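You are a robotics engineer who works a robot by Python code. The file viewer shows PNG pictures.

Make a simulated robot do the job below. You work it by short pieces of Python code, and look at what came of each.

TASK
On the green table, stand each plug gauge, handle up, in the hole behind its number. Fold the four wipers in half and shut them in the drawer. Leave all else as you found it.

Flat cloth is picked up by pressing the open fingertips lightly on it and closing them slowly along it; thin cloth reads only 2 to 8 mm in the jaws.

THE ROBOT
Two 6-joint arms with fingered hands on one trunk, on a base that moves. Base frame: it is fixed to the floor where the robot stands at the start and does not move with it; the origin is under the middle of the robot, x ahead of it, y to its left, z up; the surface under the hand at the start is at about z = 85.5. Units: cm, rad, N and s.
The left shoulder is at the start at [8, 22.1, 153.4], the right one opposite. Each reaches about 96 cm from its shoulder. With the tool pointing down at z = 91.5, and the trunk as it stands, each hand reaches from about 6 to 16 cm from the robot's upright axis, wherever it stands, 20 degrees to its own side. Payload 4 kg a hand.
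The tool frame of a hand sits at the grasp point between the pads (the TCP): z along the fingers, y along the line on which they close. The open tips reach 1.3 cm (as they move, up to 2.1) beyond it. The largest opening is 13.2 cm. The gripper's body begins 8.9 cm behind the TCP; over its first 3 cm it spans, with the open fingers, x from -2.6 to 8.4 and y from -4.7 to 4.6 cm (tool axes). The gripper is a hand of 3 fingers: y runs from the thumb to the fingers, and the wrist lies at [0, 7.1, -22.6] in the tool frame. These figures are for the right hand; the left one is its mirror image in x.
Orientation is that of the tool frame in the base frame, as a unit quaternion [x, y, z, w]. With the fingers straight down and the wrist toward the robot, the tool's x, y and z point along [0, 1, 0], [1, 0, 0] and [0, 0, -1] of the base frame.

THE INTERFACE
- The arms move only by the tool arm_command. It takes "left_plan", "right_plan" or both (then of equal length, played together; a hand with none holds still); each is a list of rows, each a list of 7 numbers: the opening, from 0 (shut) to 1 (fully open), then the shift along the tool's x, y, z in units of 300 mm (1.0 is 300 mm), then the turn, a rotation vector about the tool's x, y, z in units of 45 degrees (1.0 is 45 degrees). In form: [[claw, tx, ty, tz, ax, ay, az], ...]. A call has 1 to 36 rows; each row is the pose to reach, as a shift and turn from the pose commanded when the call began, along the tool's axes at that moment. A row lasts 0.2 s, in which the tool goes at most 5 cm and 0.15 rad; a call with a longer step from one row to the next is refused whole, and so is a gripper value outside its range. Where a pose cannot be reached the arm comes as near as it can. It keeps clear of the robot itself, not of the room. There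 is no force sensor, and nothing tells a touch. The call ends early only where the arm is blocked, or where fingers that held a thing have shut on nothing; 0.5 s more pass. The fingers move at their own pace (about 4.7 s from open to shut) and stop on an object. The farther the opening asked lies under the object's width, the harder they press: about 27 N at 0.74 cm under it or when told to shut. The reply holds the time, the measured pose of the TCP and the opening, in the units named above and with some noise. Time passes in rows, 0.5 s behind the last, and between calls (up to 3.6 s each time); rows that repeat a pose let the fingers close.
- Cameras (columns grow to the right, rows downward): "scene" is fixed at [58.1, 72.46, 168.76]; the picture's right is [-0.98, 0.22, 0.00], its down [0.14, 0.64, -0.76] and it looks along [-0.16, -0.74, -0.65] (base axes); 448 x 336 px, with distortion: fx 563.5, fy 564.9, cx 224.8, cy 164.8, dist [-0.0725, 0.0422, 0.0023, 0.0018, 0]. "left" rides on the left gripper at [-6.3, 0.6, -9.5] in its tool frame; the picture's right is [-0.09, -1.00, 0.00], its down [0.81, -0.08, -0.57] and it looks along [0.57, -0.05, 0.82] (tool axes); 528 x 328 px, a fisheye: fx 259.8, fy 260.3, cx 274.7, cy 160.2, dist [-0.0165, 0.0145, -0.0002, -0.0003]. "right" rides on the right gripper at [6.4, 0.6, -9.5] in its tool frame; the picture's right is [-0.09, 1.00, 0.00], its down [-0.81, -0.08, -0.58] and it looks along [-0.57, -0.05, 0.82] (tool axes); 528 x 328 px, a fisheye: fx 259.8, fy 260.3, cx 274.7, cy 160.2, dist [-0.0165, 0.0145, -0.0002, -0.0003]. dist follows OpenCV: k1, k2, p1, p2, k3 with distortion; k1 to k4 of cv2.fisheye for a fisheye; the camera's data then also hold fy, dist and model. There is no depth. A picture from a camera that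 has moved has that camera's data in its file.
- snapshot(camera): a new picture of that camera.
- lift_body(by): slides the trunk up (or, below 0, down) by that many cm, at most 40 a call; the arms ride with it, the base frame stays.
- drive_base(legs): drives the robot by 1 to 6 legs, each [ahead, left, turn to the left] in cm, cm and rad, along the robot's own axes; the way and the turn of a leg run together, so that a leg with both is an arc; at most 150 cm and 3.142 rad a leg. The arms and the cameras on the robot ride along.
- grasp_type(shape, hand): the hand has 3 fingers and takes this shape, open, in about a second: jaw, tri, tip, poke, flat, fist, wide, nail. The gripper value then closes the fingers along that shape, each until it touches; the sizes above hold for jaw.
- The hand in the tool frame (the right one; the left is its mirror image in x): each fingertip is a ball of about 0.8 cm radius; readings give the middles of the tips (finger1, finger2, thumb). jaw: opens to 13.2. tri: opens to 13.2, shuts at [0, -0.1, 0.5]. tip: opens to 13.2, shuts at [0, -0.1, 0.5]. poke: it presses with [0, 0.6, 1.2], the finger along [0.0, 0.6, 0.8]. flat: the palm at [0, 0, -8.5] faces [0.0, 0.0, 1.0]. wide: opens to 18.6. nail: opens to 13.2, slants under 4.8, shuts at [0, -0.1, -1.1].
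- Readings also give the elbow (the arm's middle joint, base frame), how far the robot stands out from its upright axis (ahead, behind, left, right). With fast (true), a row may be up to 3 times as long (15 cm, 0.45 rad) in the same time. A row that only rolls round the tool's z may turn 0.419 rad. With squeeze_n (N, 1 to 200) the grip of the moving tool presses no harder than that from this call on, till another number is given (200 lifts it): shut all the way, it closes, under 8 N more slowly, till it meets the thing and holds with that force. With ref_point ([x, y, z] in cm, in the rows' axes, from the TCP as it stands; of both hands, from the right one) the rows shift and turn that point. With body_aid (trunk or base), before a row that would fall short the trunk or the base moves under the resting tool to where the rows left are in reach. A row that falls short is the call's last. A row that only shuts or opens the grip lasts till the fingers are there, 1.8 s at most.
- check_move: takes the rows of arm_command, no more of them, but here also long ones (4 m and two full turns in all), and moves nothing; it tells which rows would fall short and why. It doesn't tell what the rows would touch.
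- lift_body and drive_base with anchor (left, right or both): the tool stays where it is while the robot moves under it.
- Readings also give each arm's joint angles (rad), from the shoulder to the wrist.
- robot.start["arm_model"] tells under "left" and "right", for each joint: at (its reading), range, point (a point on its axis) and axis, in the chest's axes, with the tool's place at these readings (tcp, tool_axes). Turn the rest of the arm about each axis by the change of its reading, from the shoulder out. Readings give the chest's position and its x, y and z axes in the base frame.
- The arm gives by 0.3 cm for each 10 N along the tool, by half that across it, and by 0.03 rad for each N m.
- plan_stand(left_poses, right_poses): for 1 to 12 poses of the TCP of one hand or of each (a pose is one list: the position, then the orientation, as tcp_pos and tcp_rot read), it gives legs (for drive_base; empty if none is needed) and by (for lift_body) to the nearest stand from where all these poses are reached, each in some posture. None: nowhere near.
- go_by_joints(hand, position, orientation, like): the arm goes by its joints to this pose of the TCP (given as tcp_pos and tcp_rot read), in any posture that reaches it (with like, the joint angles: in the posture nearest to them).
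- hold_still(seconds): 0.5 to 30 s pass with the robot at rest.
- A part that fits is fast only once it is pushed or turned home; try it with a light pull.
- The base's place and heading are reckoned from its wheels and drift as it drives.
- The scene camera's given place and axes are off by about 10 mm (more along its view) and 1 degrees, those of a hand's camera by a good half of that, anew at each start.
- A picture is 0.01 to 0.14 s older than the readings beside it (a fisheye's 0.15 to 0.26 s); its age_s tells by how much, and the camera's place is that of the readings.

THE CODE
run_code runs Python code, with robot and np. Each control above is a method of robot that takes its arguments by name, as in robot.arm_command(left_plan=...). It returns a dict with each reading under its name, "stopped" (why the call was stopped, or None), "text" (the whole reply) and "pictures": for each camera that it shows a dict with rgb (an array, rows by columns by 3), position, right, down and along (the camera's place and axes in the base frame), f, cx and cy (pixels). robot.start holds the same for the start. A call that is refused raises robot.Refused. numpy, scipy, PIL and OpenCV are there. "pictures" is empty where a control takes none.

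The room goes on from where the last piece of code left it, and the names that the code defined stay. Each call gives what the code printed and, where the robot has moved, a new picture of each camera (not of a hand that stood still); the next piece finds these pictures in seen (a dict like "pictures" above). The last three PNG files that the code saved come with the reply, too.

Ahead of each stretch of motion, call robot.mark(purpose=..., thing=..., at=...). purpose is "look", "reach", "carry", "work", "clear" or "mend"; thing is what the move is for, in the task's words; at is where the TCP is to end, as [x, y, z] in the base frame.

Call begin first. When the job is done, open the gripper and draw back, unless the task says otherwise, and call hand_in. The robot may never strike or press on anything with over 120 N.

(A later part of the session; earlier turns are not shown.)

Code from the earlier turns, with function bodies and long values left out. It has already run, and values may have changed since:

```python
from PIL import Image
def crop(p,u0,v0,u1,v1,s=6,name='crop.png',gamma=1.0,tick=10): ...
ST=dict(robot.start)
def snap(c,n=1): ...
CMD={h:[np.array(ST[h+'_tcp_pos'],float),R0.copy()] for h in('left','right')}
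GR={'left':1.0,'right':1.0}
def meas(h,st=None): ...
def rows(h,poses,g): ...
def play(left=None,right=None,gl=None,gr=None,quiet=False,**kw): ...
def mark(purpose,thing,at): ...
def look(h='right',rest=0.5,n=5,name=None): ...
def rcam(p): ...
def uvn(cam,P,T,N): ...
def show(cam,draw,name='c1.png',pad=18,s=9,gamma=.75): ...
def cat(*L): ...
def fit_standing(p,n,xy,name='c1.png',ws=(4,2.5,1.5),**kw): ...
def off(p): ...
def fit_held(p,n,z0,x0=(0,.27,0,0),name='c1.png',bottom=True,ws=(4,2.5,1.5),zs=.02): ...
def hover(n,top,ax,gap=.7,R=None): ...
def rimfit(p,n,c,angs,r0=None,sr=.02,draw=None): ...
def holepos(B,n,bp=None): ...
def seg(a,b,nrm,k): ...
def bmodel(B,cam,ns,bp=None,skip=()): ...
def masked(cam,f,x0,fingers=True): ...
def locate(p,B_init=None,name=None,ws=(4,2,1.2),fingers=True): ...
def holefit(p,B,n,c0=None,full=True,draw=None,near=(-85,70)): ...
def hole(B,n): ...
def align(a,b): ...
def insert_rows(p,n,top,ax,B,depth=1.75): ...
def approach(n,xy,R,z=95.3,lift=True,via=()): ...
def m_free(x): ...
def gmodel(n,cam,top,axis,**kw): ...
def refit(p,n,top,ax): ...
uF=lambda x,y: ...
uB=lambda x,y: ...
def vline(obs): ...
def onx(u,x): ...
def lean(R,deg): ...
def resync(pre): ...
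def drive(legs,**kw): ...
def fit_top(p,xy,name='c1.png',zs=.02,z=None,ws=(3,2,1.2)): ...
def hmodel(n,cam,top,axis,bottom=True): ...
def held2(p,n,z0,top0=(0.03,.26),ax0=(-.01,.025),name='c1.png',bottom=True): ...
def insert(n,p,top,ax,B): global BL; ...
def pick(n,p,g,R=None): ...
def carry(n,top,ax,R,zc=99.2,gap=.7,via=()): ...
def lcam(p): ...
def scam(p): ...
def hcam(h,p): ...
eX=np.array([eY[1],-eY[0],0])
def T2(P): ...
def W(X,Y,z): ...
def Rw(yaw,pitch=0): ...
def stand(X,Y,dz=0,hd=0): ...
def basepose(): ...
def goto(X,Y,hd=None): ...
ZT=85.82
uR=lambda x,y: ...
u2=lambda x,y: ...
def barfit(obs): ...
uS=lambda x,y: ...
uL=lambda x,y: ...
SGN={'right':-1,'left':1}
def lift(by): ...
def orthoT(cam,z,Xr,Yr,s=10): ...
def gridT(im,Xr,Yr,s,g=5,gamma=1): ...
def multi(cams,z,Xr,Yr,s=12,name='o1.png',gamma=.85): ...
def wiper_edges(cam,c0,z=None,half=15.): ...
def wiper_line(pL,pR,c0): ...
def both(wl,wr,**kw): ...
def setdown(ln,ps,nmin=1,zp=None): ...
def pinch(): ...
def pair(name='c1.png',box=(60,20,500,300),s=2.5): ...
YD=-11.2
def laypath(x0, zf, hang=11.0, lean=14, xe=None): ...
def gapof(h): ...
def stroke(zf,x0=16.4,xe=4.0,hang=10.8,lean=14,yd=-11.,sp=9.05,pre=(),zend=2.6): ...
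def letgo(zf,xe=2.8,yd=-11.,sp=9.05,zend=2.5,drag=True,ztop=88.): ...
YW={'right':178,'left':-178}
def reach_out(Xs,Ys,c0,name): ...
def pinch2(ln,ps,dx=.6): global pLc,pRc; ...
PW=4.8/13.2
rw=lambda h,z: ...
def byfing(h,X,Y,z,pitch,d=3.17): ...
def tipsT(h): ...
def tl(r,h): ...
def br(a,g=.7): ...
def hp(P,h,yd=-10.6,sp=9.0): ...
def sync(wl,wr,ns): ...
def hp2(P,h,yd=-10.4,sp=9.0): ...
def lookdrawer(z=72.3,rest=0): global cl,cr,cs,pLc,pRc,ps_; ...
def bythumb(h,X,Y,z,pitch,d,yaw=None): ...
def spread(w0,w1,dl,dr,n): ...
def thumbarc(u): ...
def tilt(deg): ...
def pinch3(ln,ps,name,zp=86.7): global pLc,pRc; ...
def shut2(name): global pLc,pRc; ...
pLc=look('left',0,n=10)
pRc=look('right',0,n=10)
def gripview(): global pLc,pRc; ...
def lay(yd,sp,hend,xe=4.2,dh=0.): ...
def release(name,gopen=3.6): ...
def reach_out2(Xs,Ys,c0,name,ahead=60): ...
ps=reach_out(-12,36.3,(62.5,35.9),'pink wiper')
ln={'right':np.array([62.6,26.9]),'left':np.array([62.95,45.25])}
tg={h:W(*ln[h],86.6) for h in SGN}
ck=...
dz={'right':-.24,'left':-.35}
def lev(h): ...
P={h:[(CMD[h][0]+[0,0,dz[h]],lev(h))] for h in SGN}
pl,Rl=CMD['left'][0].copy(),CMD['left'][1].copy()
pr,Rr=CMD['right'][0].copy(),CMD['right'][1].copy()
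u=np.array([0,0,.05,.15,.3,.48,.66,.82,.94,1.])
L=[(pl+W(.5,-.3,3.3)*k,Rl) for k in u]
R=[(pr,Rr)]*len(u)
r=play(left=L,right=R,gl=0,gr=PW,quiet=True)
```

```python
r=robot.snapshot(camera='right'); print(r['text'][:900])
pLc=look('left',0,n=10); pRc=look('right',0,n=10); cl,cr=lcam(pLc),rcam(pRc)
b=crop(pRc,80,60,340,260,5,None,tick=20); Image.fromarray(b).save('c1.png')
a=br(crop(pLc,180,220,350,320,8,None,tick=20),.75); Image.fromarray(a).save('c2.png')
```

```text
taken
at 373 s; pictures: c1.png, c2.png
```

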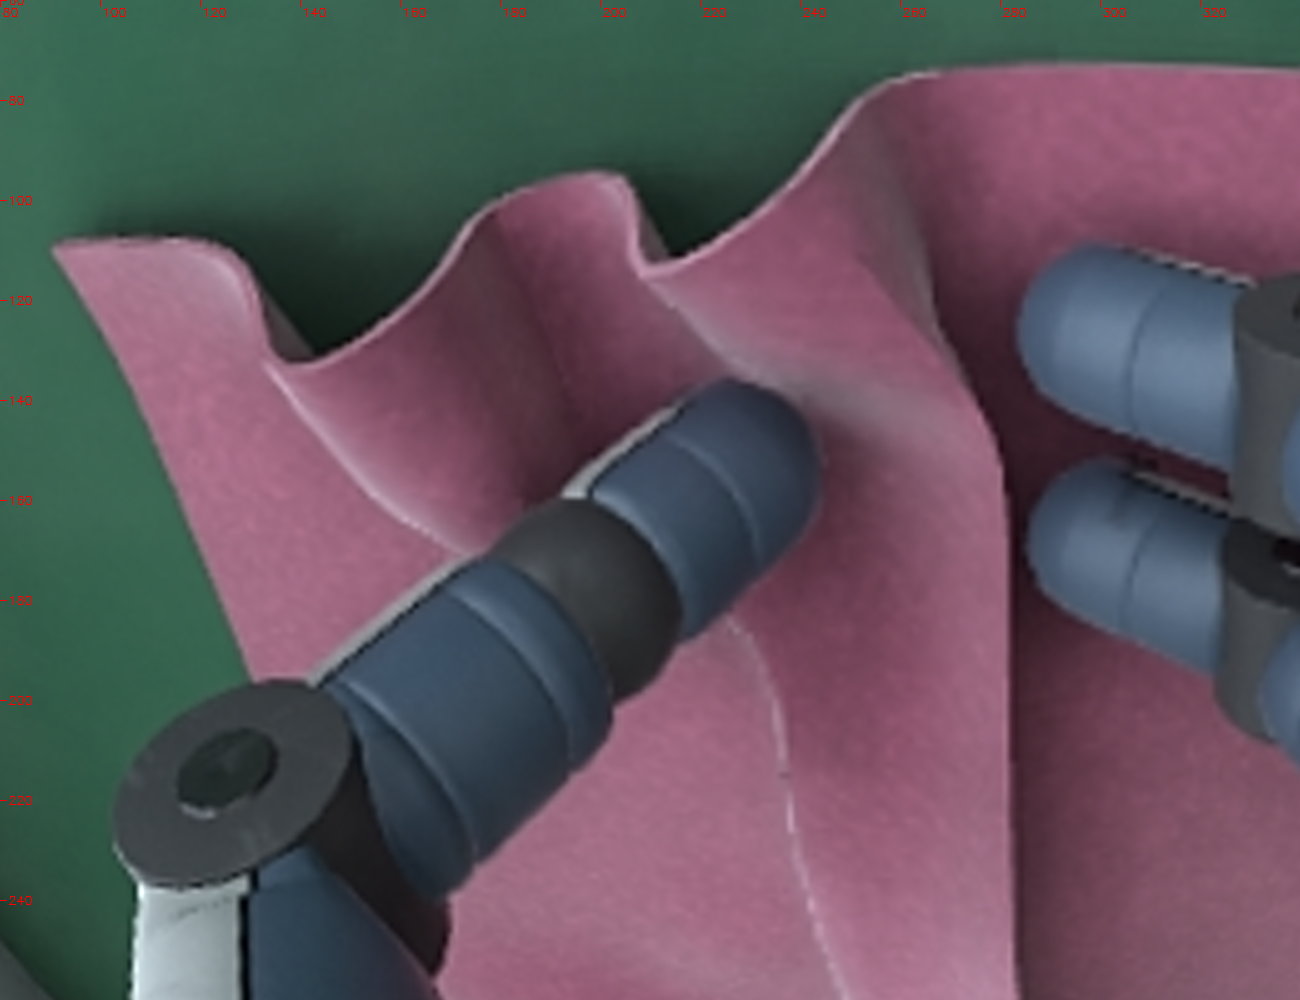

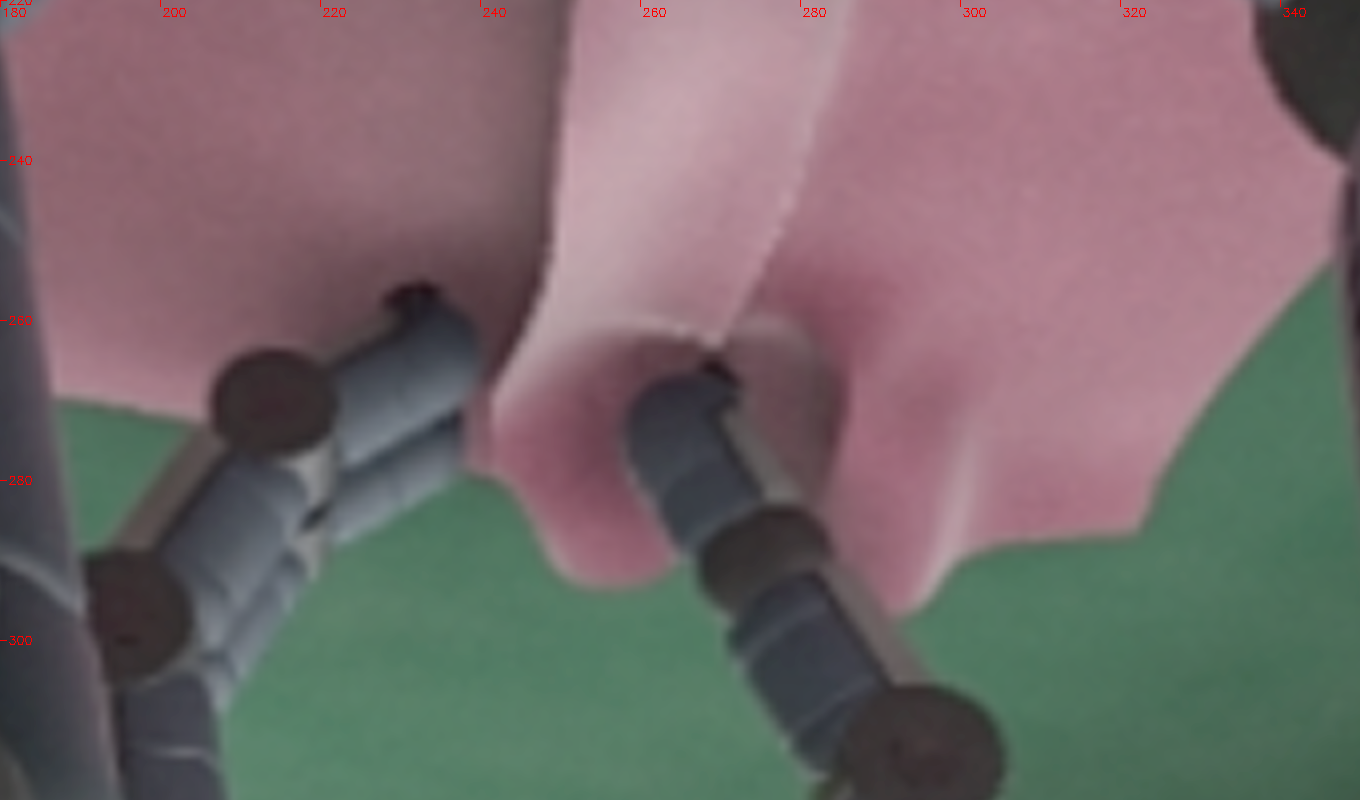

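```python
mark('work','pink wiper',CMD['right'][0])
r=play(right=[tuple(CMD['right'])],gr=0,quiet=True,squeeze_n=20)
if r['stopped']:
    for h in SGN: CMD[h]=[meas(h)[0].copy(),meas(h)[1].copy()]
gripview(); multi([lcam(pLc),rcam(pRc)],ZT,(47,79),(19,53),18); print(tipsT('right'),meas('right')[0]-CMD['right'][0])
```

```text
right [62.86 26.99 86.94] w 1.01 [[1.16, 0.19, 0.2], [-1.21, 0.14, 0.16], [-0.04, -1.13, 0.0]] [1.8  1.73]
left [63.44 44.96 89.95] w 0.59 [[-1.25, 1.85, 0.42], [1.15, 1.77, 0.46], [0.02, 0.73, -0.11]] [1.77 1.64]
[[62.65 25.83 86.74]
 [62.73 28.2  86.78]
 [63.99 27.02 86.95]] [-0.05  0.08  0.08]
at 374 s; pictures: scene, right, c1.png, c2.png, o1.png
```

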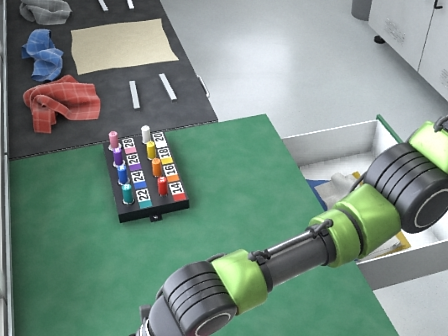

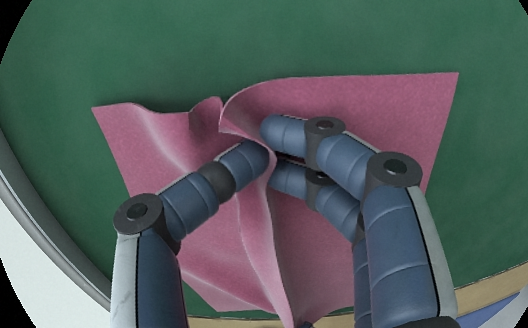

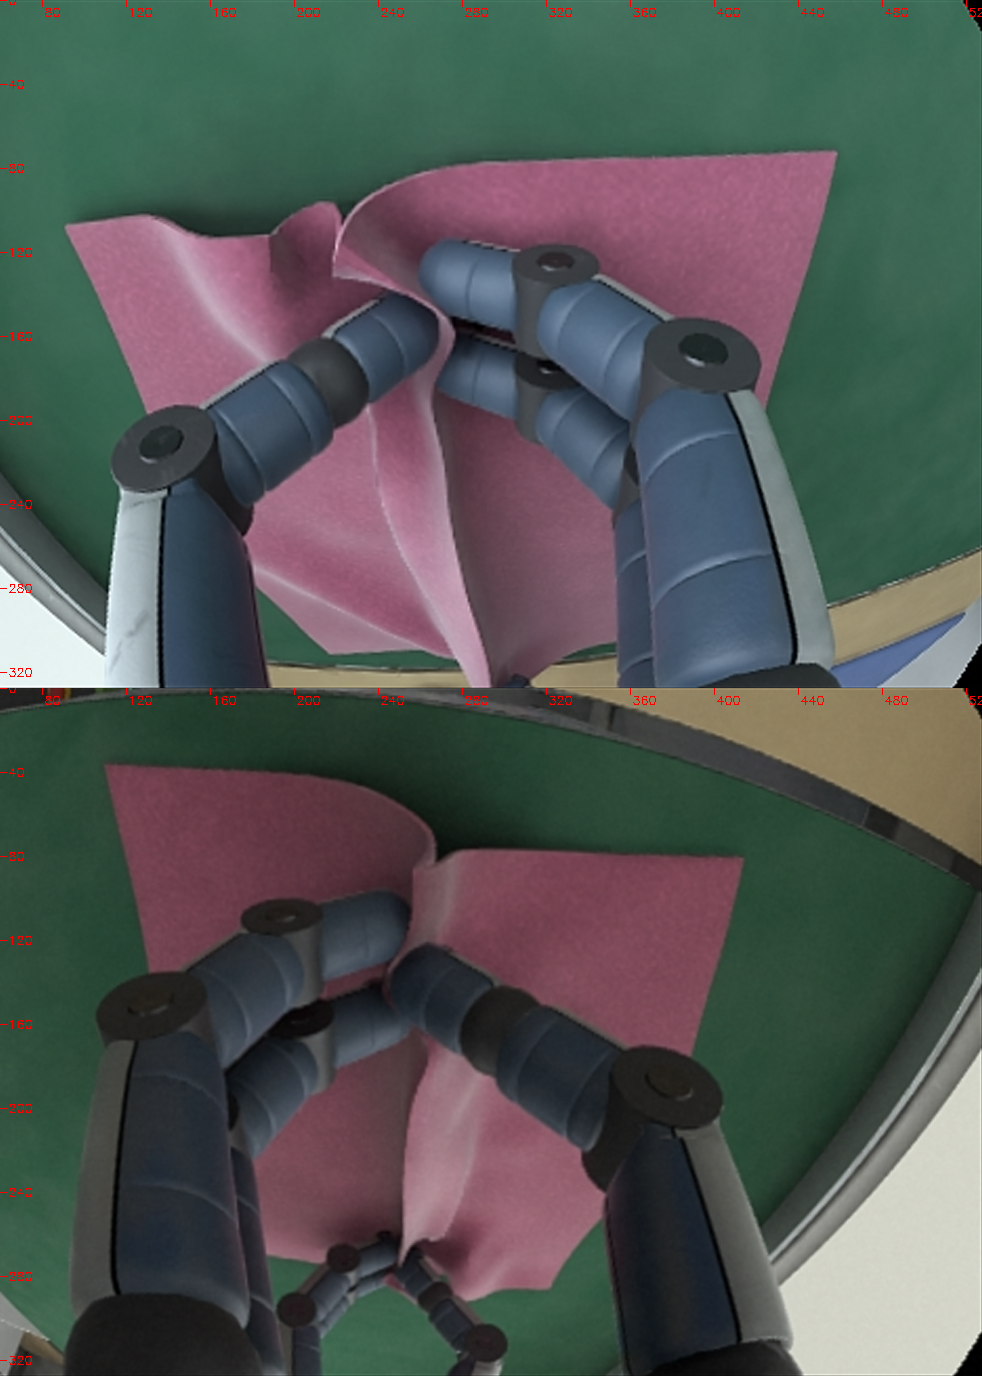

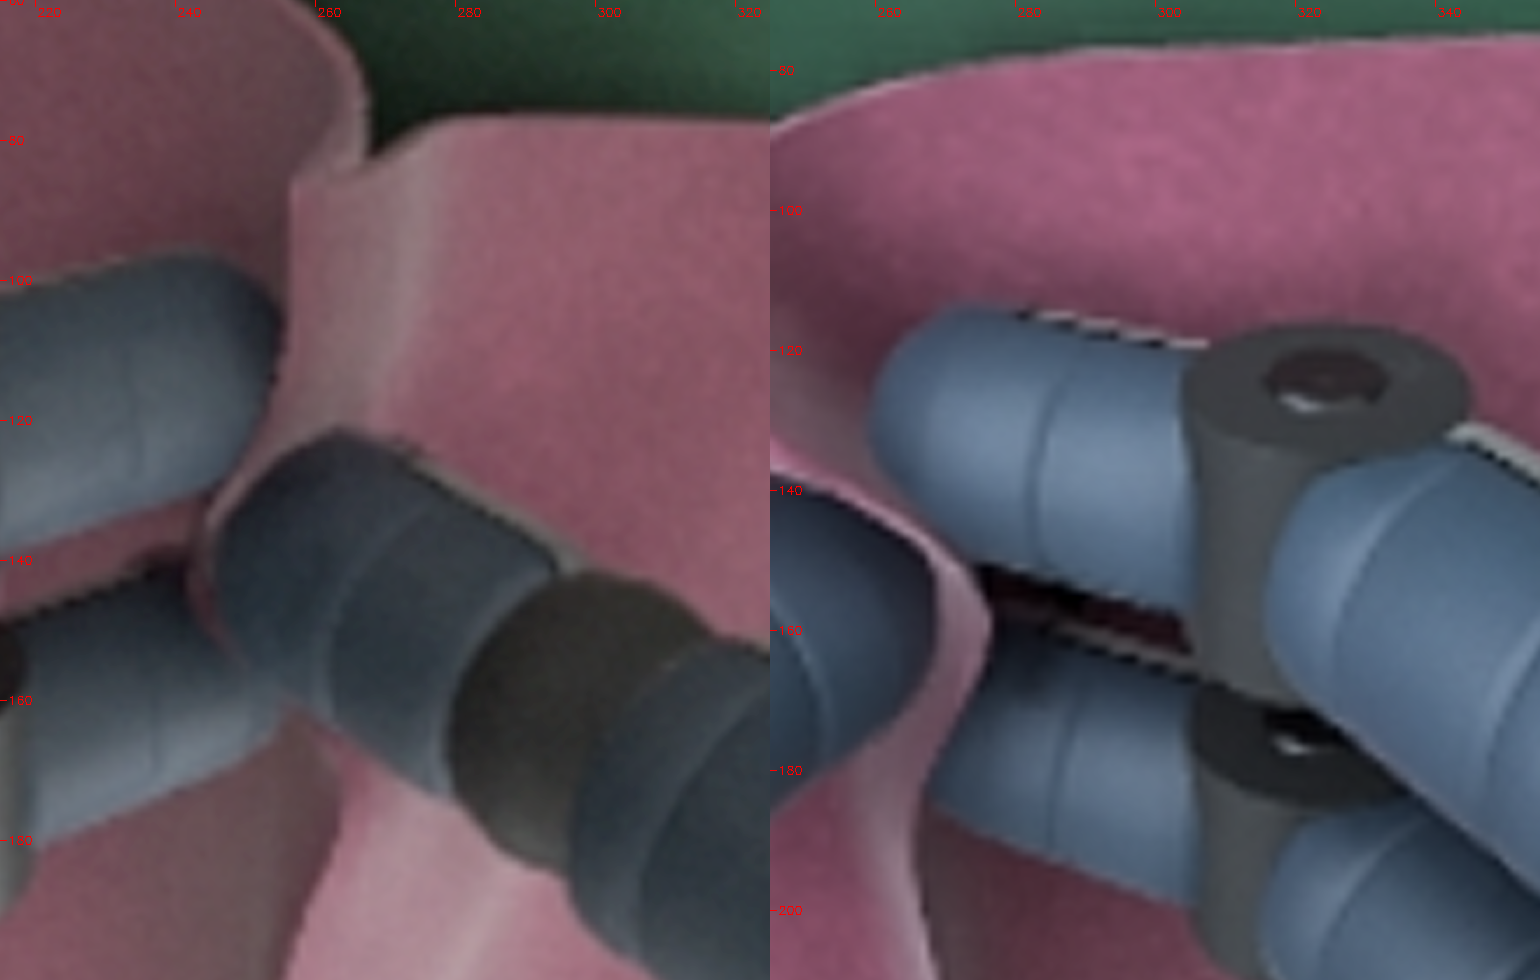

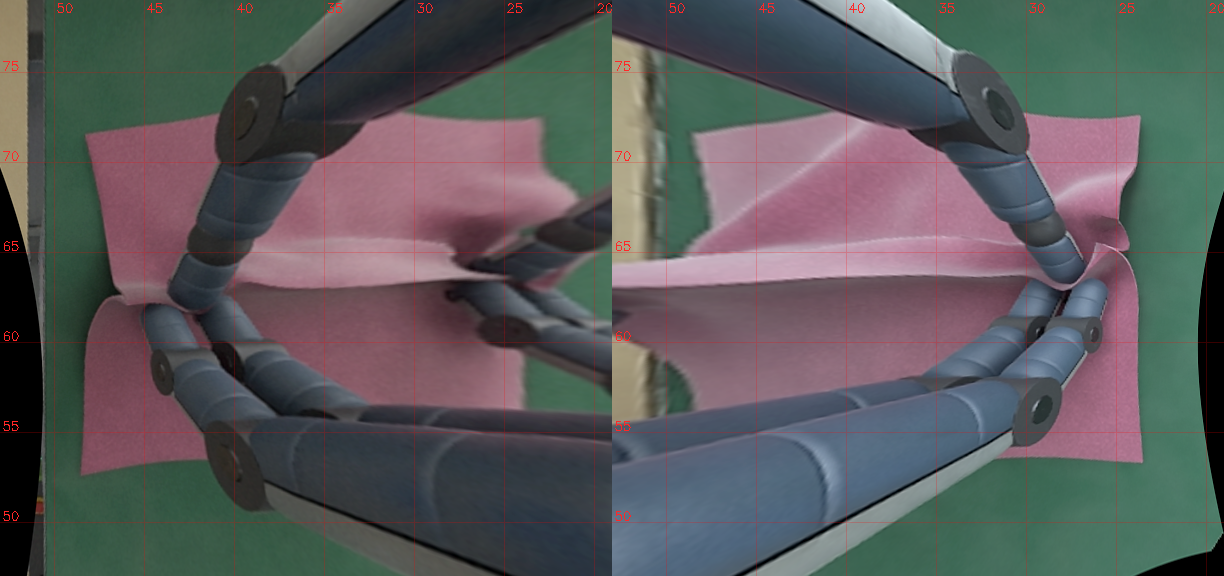

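```python
DX={'right':-.5,'left':1.25}
mark('carry','pink wiper',W(3,-19,77))
def w3(h): return [(W(62.8+DX[h],36+SGN[h]*8.95,92.5),Rw(YW[h])),(W(62.3+DX[h],36+SGN[h]*8.95,98.5),Rw(YW[h])),(W(57+DX[h],36+SGN[h]*8.95,100.5),Rw(YW[h])),(W(47+DX[h],36+SGN[h]*8.95,100.5),Rw(YW[h]))]
L,R=sync(w3('left'),w3('right'),[5,4,3,6])
ck=robot.check_move(left_plan=rows('left',L,0),right_plan=rows('right',R,0))['text']; print(len(L),ck)
if 'short' not in ck:
    r=play(left=L,right=R,gl=0,gr=0,quiet=True); gripview()
```

```text
19 every row is in reach
left fingertips at the last pose, as now bent (base frame): [[41.6, 50.3, 100.0], [42.0, 47.9, 100.0], [43.0, 49.2, 100.5]]
right fingertips at the last pose, as now bent (base frame): [[43.4, 30.1, 100.2], [43.3, 32.5, 100.2], [44.6, 31.3, 100.4]]
right [ 46.33  27.04 100.31] w 0.85 [[1.18, 0.15, 0.35], [-1.21, 0.14, 0.16], [-0.02, -1.09, 0.07]] [1.75 1.71]
left [ 48.12  45.   100.48] w 0.59 [[-1.25, 1.85, 0.42], [1.18, 1.71, 0.42], [0.02, 0.73, -0.11]] [1.77 1.61]
at 379 s; pictures: scene, right, left, c1.png, c2.png
```

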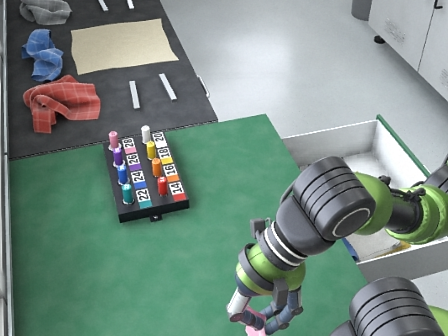

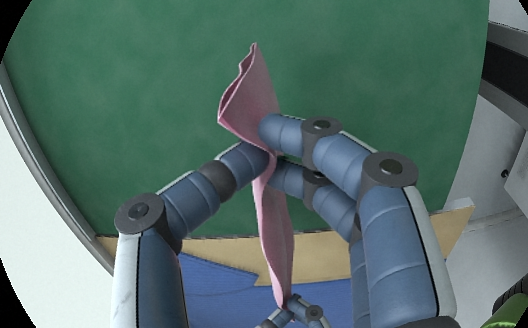

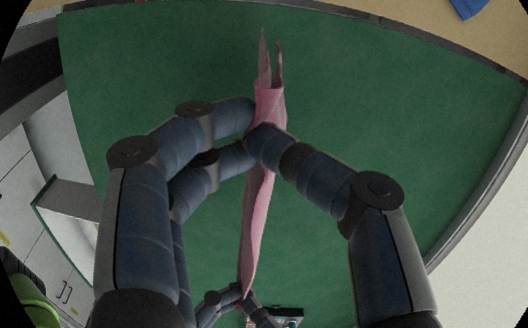

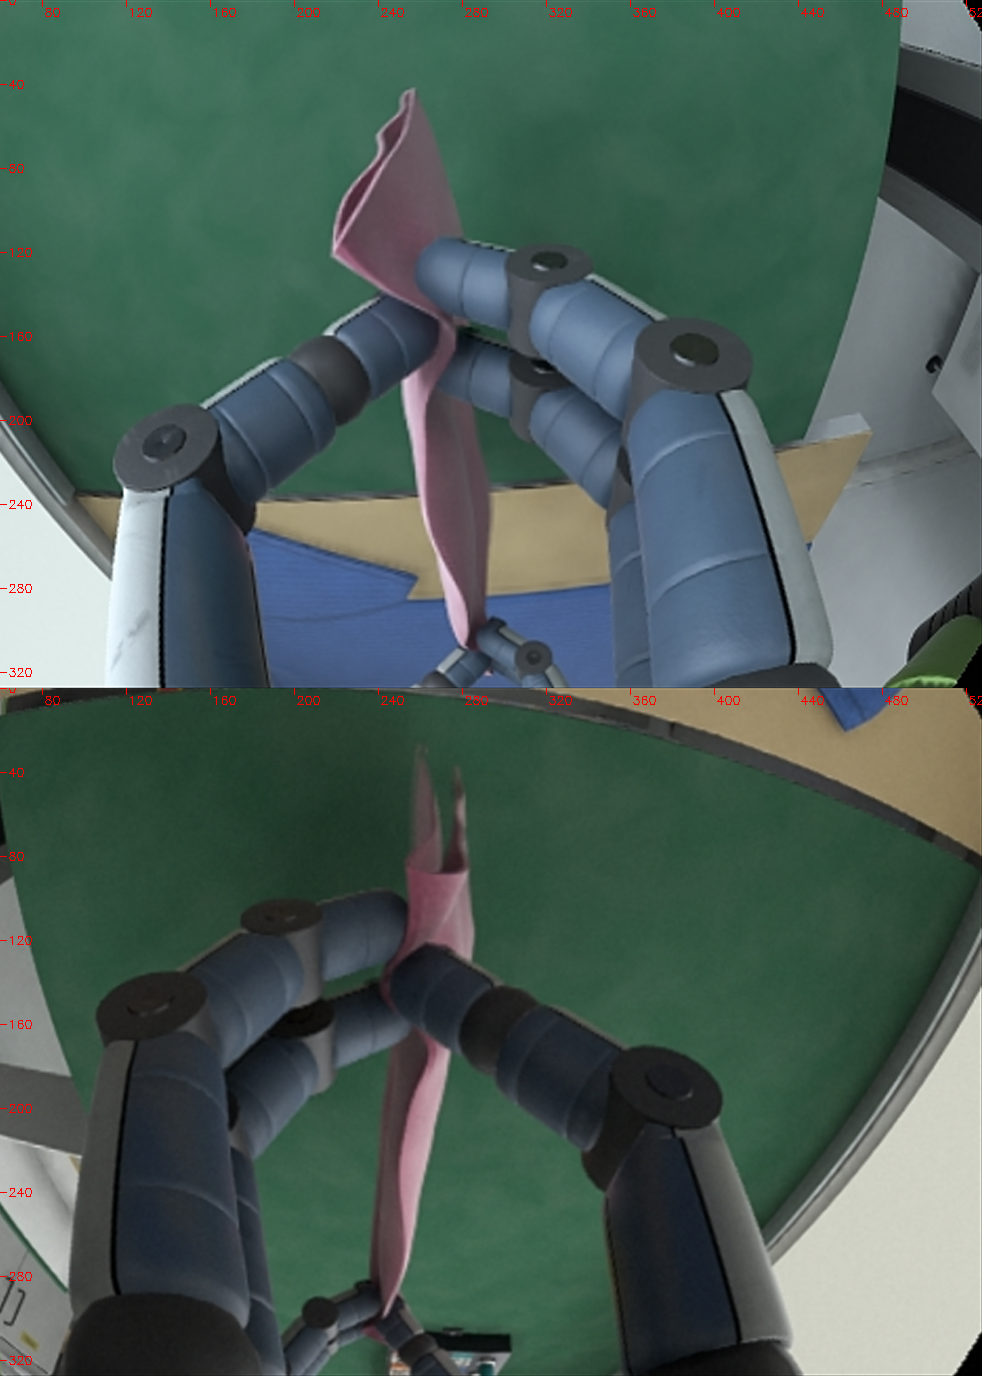

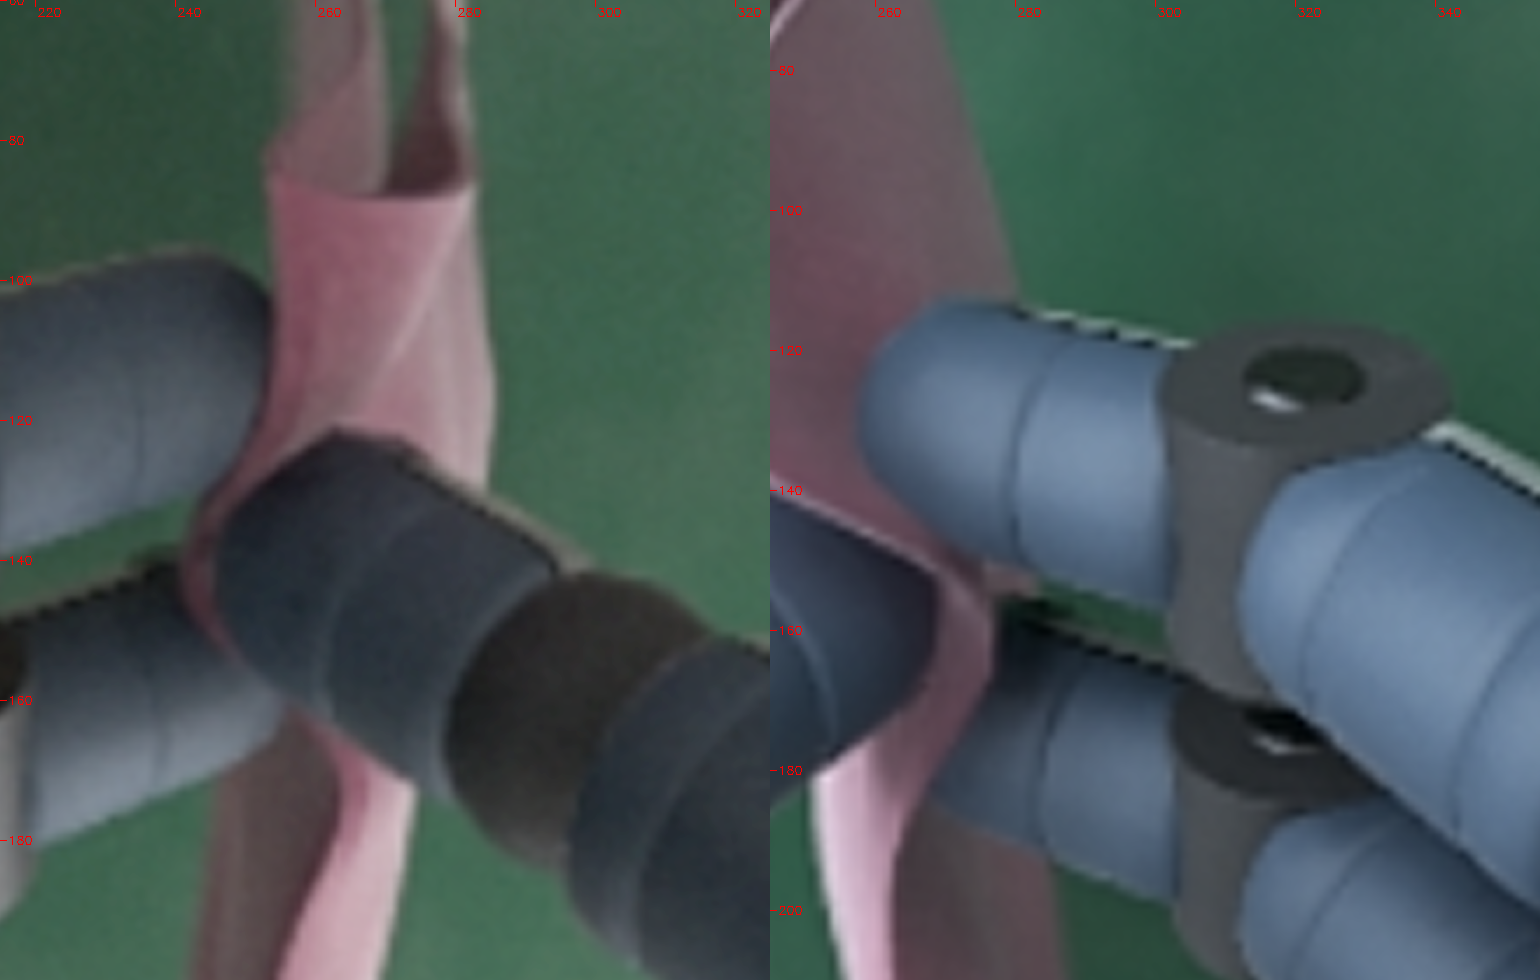

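```python
r=goto(-32,YD+.7)
gripview(); ps_,_=snap('scene',5); cs=scam(ps_); crop(ps_,230,80,448,290,4.5,'s1.png')
cl,cr=lcam(pLc),rcam(pRc); multi([cl,cr],72.2,(-10,28),(-34,12),13)
```

```text
leg [-19.84 -46.53] -0.36700284303872
left [ 28.74   0.82 100.46] dcmd [-0.14  0.04 -0.02] rot [-0.16 -0.01 -0.12] w 0.59 q [-0.295, 0.379, 0.0, 1.82, -0.202, -1.525, -2.882]
right [ 28.8  -17.19 100.38] dcmd [-0.17 -0.03 -0.19] rot [ 0.33 -0.15  0.07] w 0.85 q [-0.288, 0.33, 0.0, 1.895, -0.206, -1.548, -2.882]
t 382.6 chest [-30.3, -14.05, 139.51] base [-30.29, -13.92, 0.105] out [65.0, 29.0, 31.0, 31.0]
right [ 27.05 -19.83 100.38] w 0.85 [[1.18, 0.15, 0.35], [-1.21, 0.14, 0.16], [-0.02, -1.09, 0.07]] [1.75 1.71]
left [ 28.69  -1.89 100.46] w 0.59 [[-1.25, 1.85, 0.42], [1.18, 1.71, 0.42], [0.02, 0.73, -0.11]] [1.77 1.61]
at 383 s; pictures: scene, right, left, c2.png, s1.png, o1.png
```

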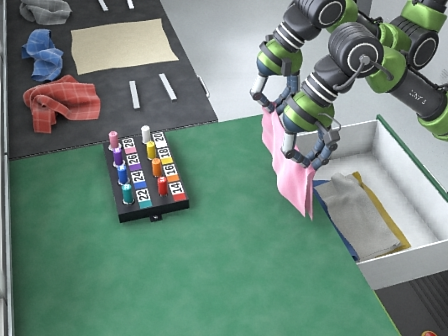

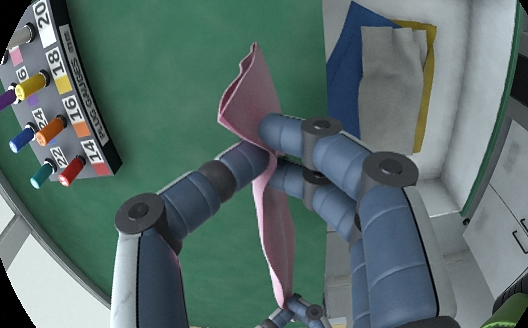

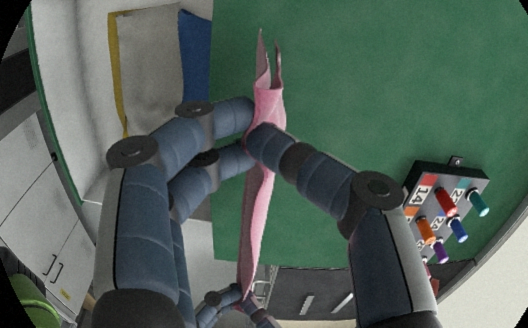

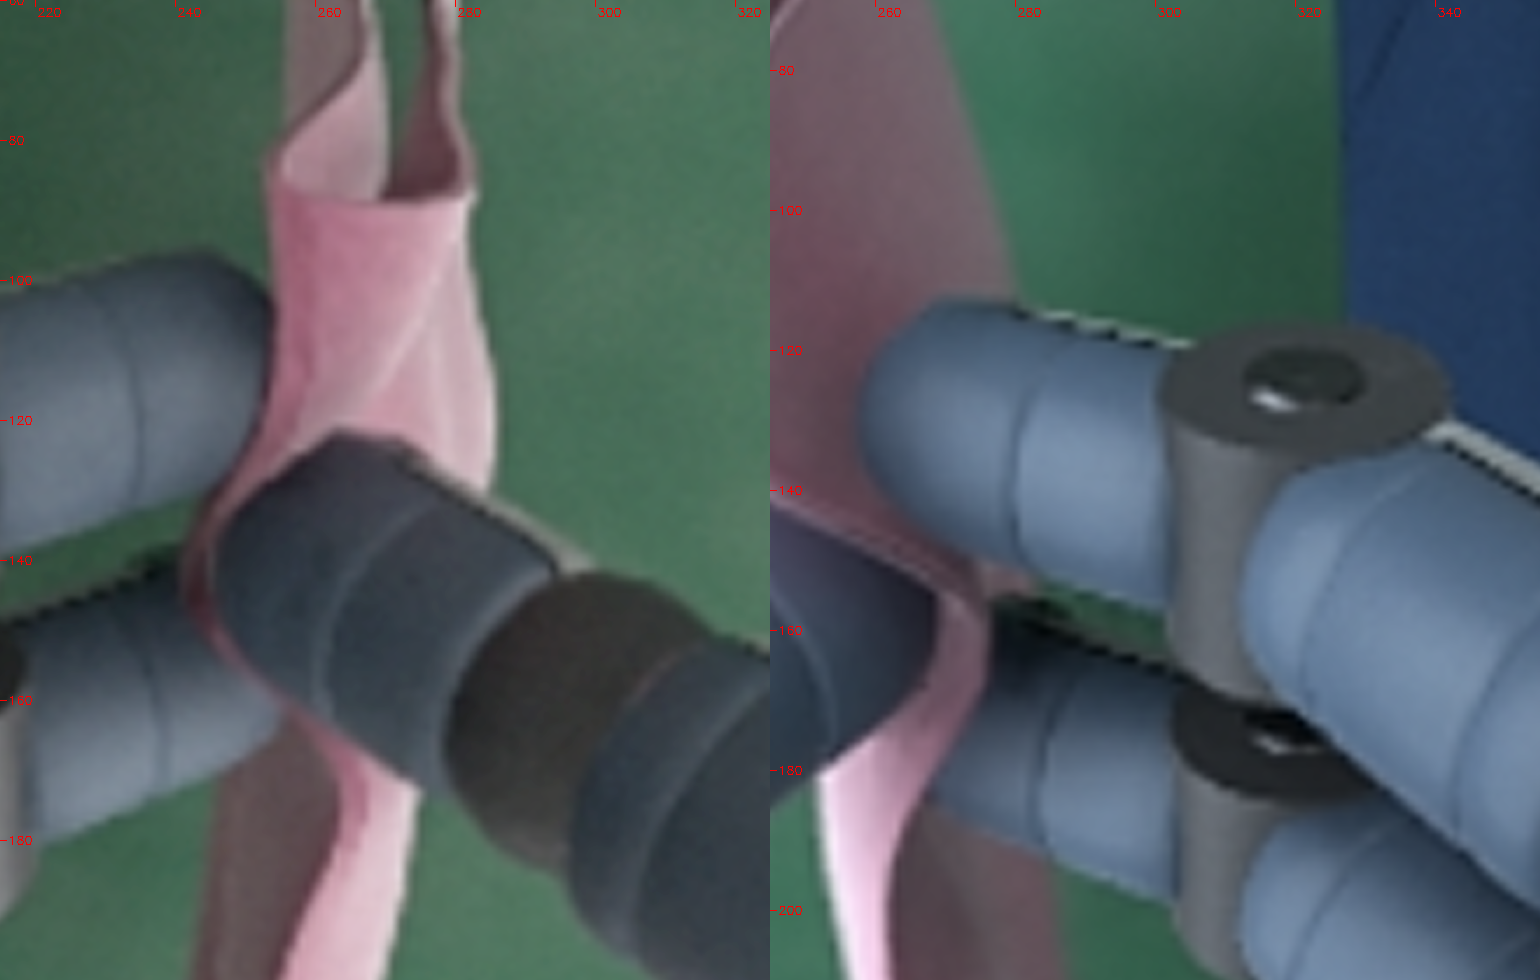

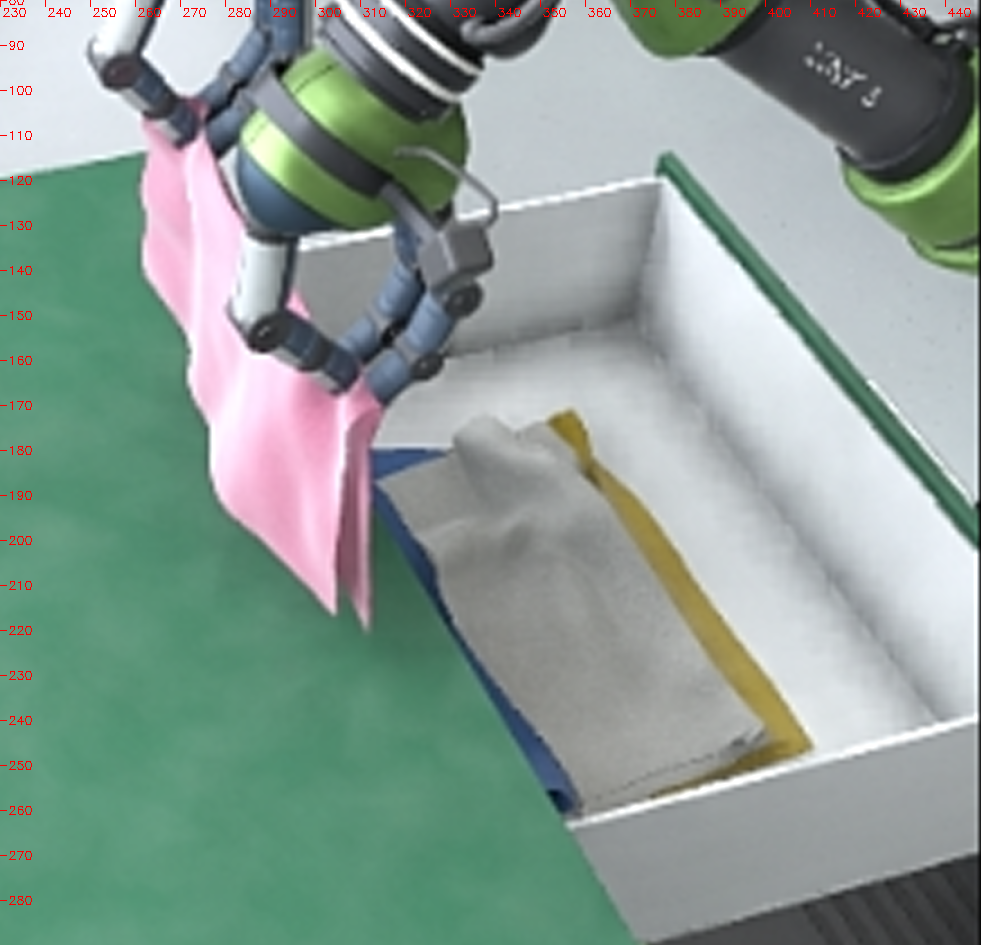

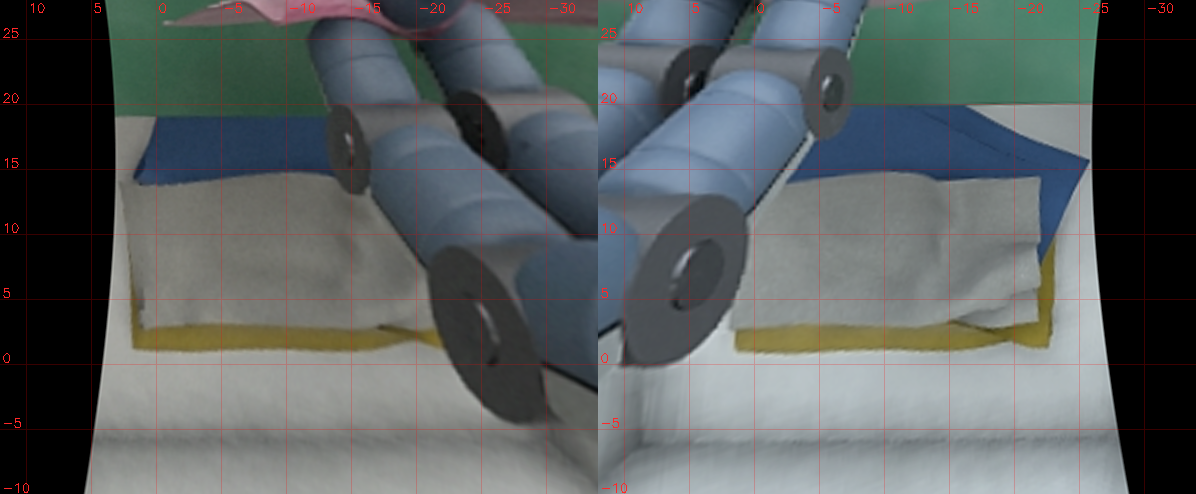

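```python
def lay2(yd,sp,A,B):
    La,Ra_=both(hp2(A,'left',yd,sp),hp2(A,'right',yd,sp),v=1.8,blend=3.5,ease=2)
    keep={h:CMD[h] for h in SGN}; CMD['left']=list(La[-1]); CMD['right']=list(Ra_[-1])
    Lb,Rb_=sync(hp2(B['left'],'left',yd,sp),hp2(B['right'],'right',yd,sp),[2,3,4,4,3]); CMD.update(keep)
    L,R=La+Lb,Ra_+Rb_
    ck=robot.check_move(left_plan=rows('left',L,0),right_plan=rows('right',R,0))['text']; print(len(L),ck)
    if 'short' in ck: return
    return play(left=L,right=R,gl=0,gr=0,quiet=True)
A=[(17.6,28,1),(15.8,20,4),(15.9,15.0,8)]
B={'left':[(15.1,12.7,9),(12.5,10.2,10),(8.9,7.6,12),(5.6,4.9,13),(3.7,3.4,13)],
   'right':[(15.1,12.7,9),(12.5,10.3,10),(8.9,8.0,12),(5.6,5.8,13),(3.8,4.7,13)]}
mark('carry','pink wiper',W(3.3,-19.2,77))
r=lay2(-10.2,8.95,A,B); lookdrawer(73.)
```

```text
32 every row is in reach
left fingertips at the last pose, as now bent (base frame): [[3.1, 0.2, 74.8], [3.6, -2.1, 74.9], [4.3, -0.8, 75.6]]
right fingertips at the last pose, as now bent (base frame): [[4.9, -19.9, 76.4], [4.7, -17.5, 76.5], [6.1, -18.6, 76.9]]
right [  3.2  -19.05  76.78] 0.85 [1.75 1.71]
left [ 4.86 -1.17 75.67] 0.59 [1.77 1.61]
at 391 s; pictures: scene, right, left, c2.png, o1.png, s1.png
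```

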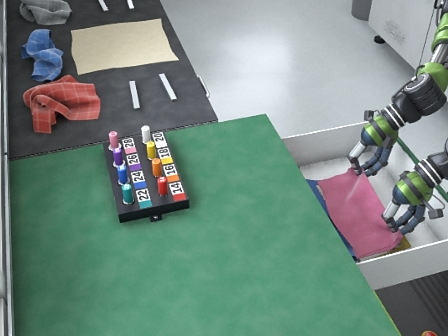

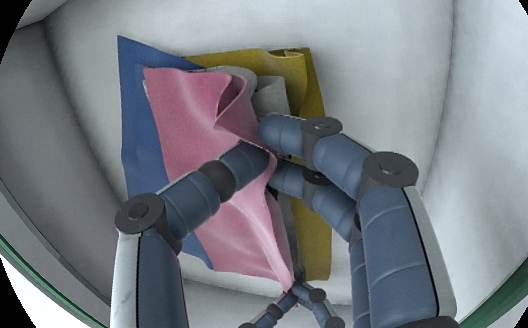

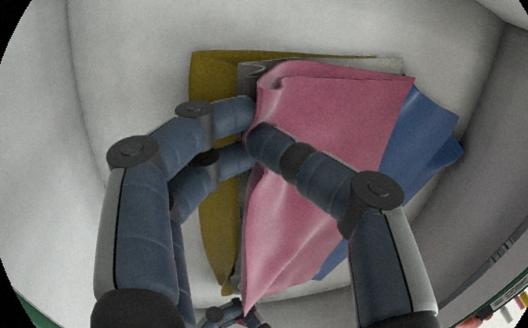

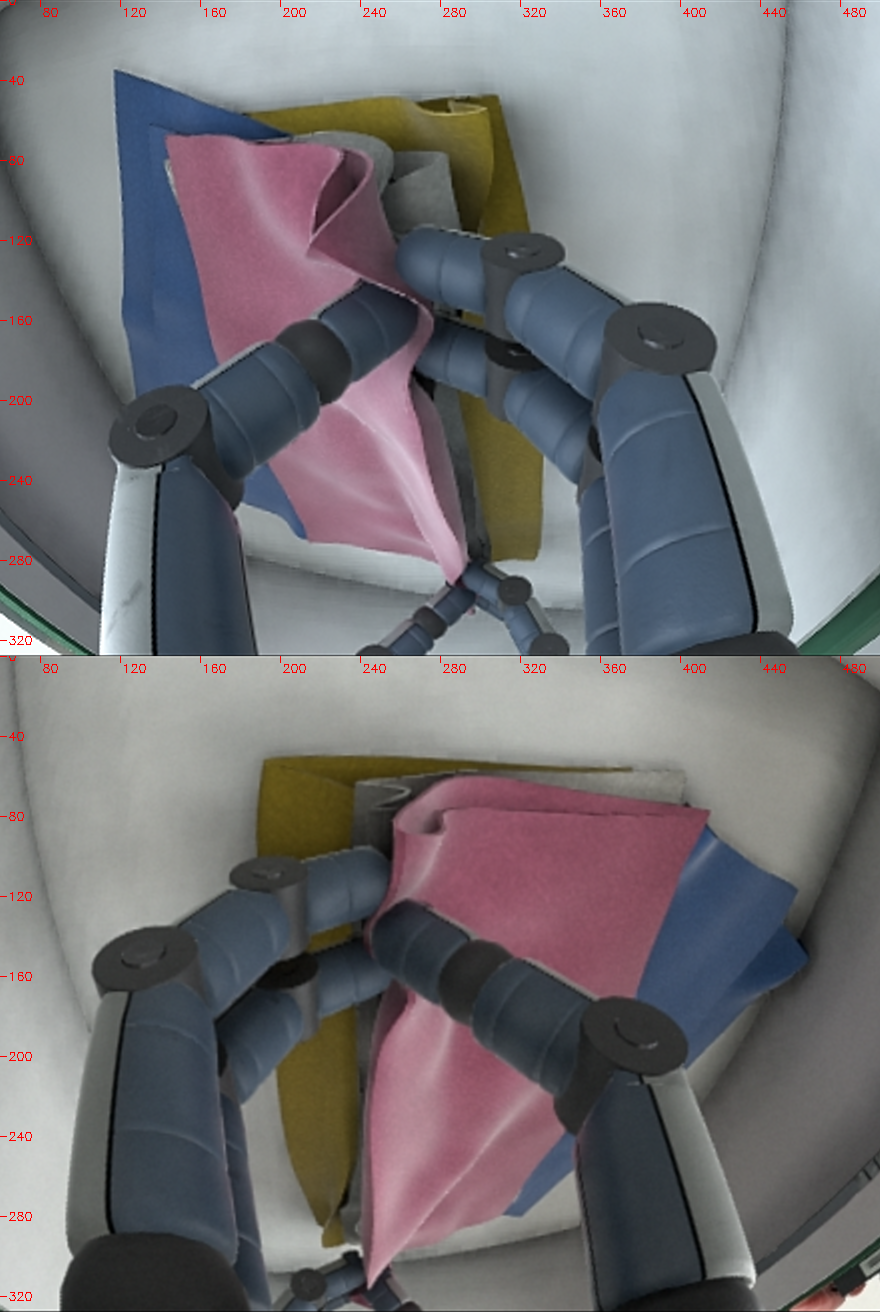

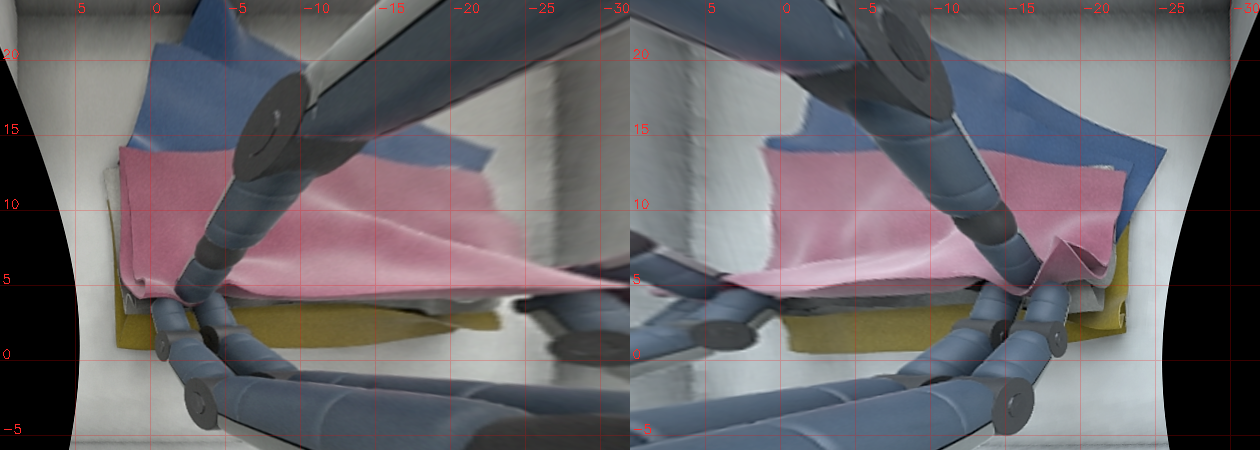

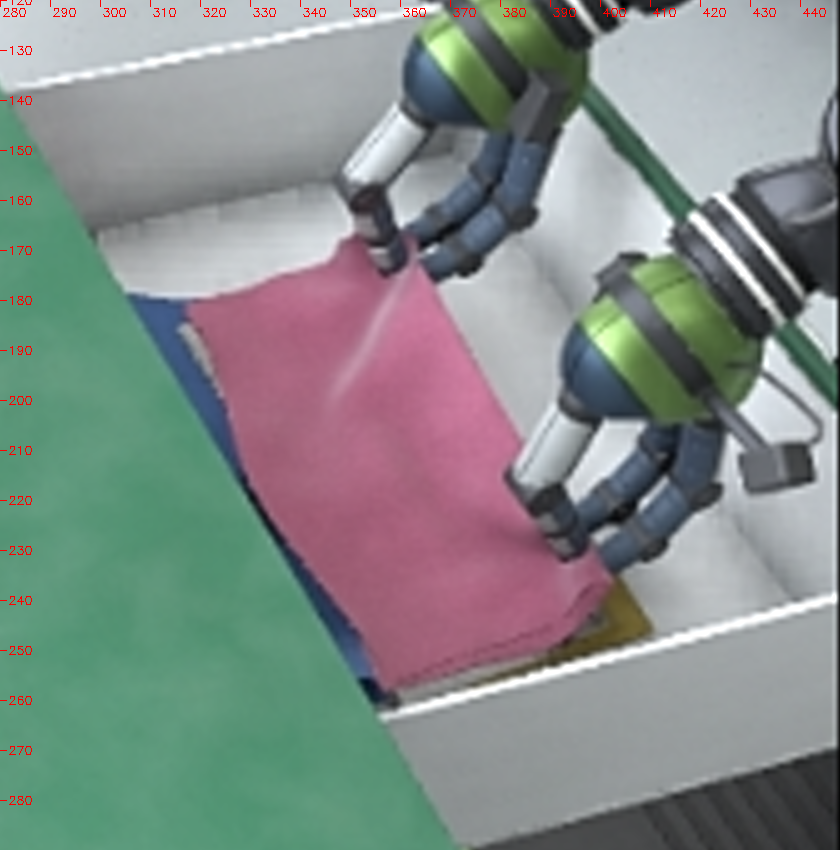

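```python
clow=cl; pLlow=pLc
def release2(name,ztop,xt,gopen=3.6):
    mark('clear',name,W(xt,-19,ztop))
    pl,Rl=CMD['left'][0].copy(),CMD['left'][1].copy(); pr,Rr=CMD['right'][0].copy(),CMD['right'][1].copy()
    yl,yr=T2(pl)[1],T2(pr)[1]
    wl=[(pl+W(-.6,0,0),Rl),(pl+W(-.6,0,3.5),Rw(-178,8)),(W(xt,yl,ztop),Rw(-178,1))]
    wr=[(pr+W(-.5,0,0),Rr),(pr+W(-.5,0,3.5),Rw(178,8)),(W(xt,yr,ztop),Rw(178,1))]
    L,R=sync(wl,wr,[6,3,5])
    return play(left=L,right=R,gl=gopen/13.2,gr=gopen/13.2,quiet=True)
r=release2('pink wiper',85.5,8.5); lookdrawer(72.0,.5); multi([cl,cr],72.0,(-4,28),(-32,10),16)
a=br(crop(pLlow,400,90,490,200,7,None,tick=10),.7); b=br(crop(pLc,355,50,445,160,7,None,tick=10),.7)
Image.fromarray(np.hstack([a,b])).save('c1.png')
```

```text
right [  8.36 -19.07  85.28] 3.47 [5.43 5.41]
left [ 8.48 -1.16 85.44] 3.64 [5.43 5.52]
at 395 s; pictures: scene, right, left, s1.png, o1.png, c1.png
```

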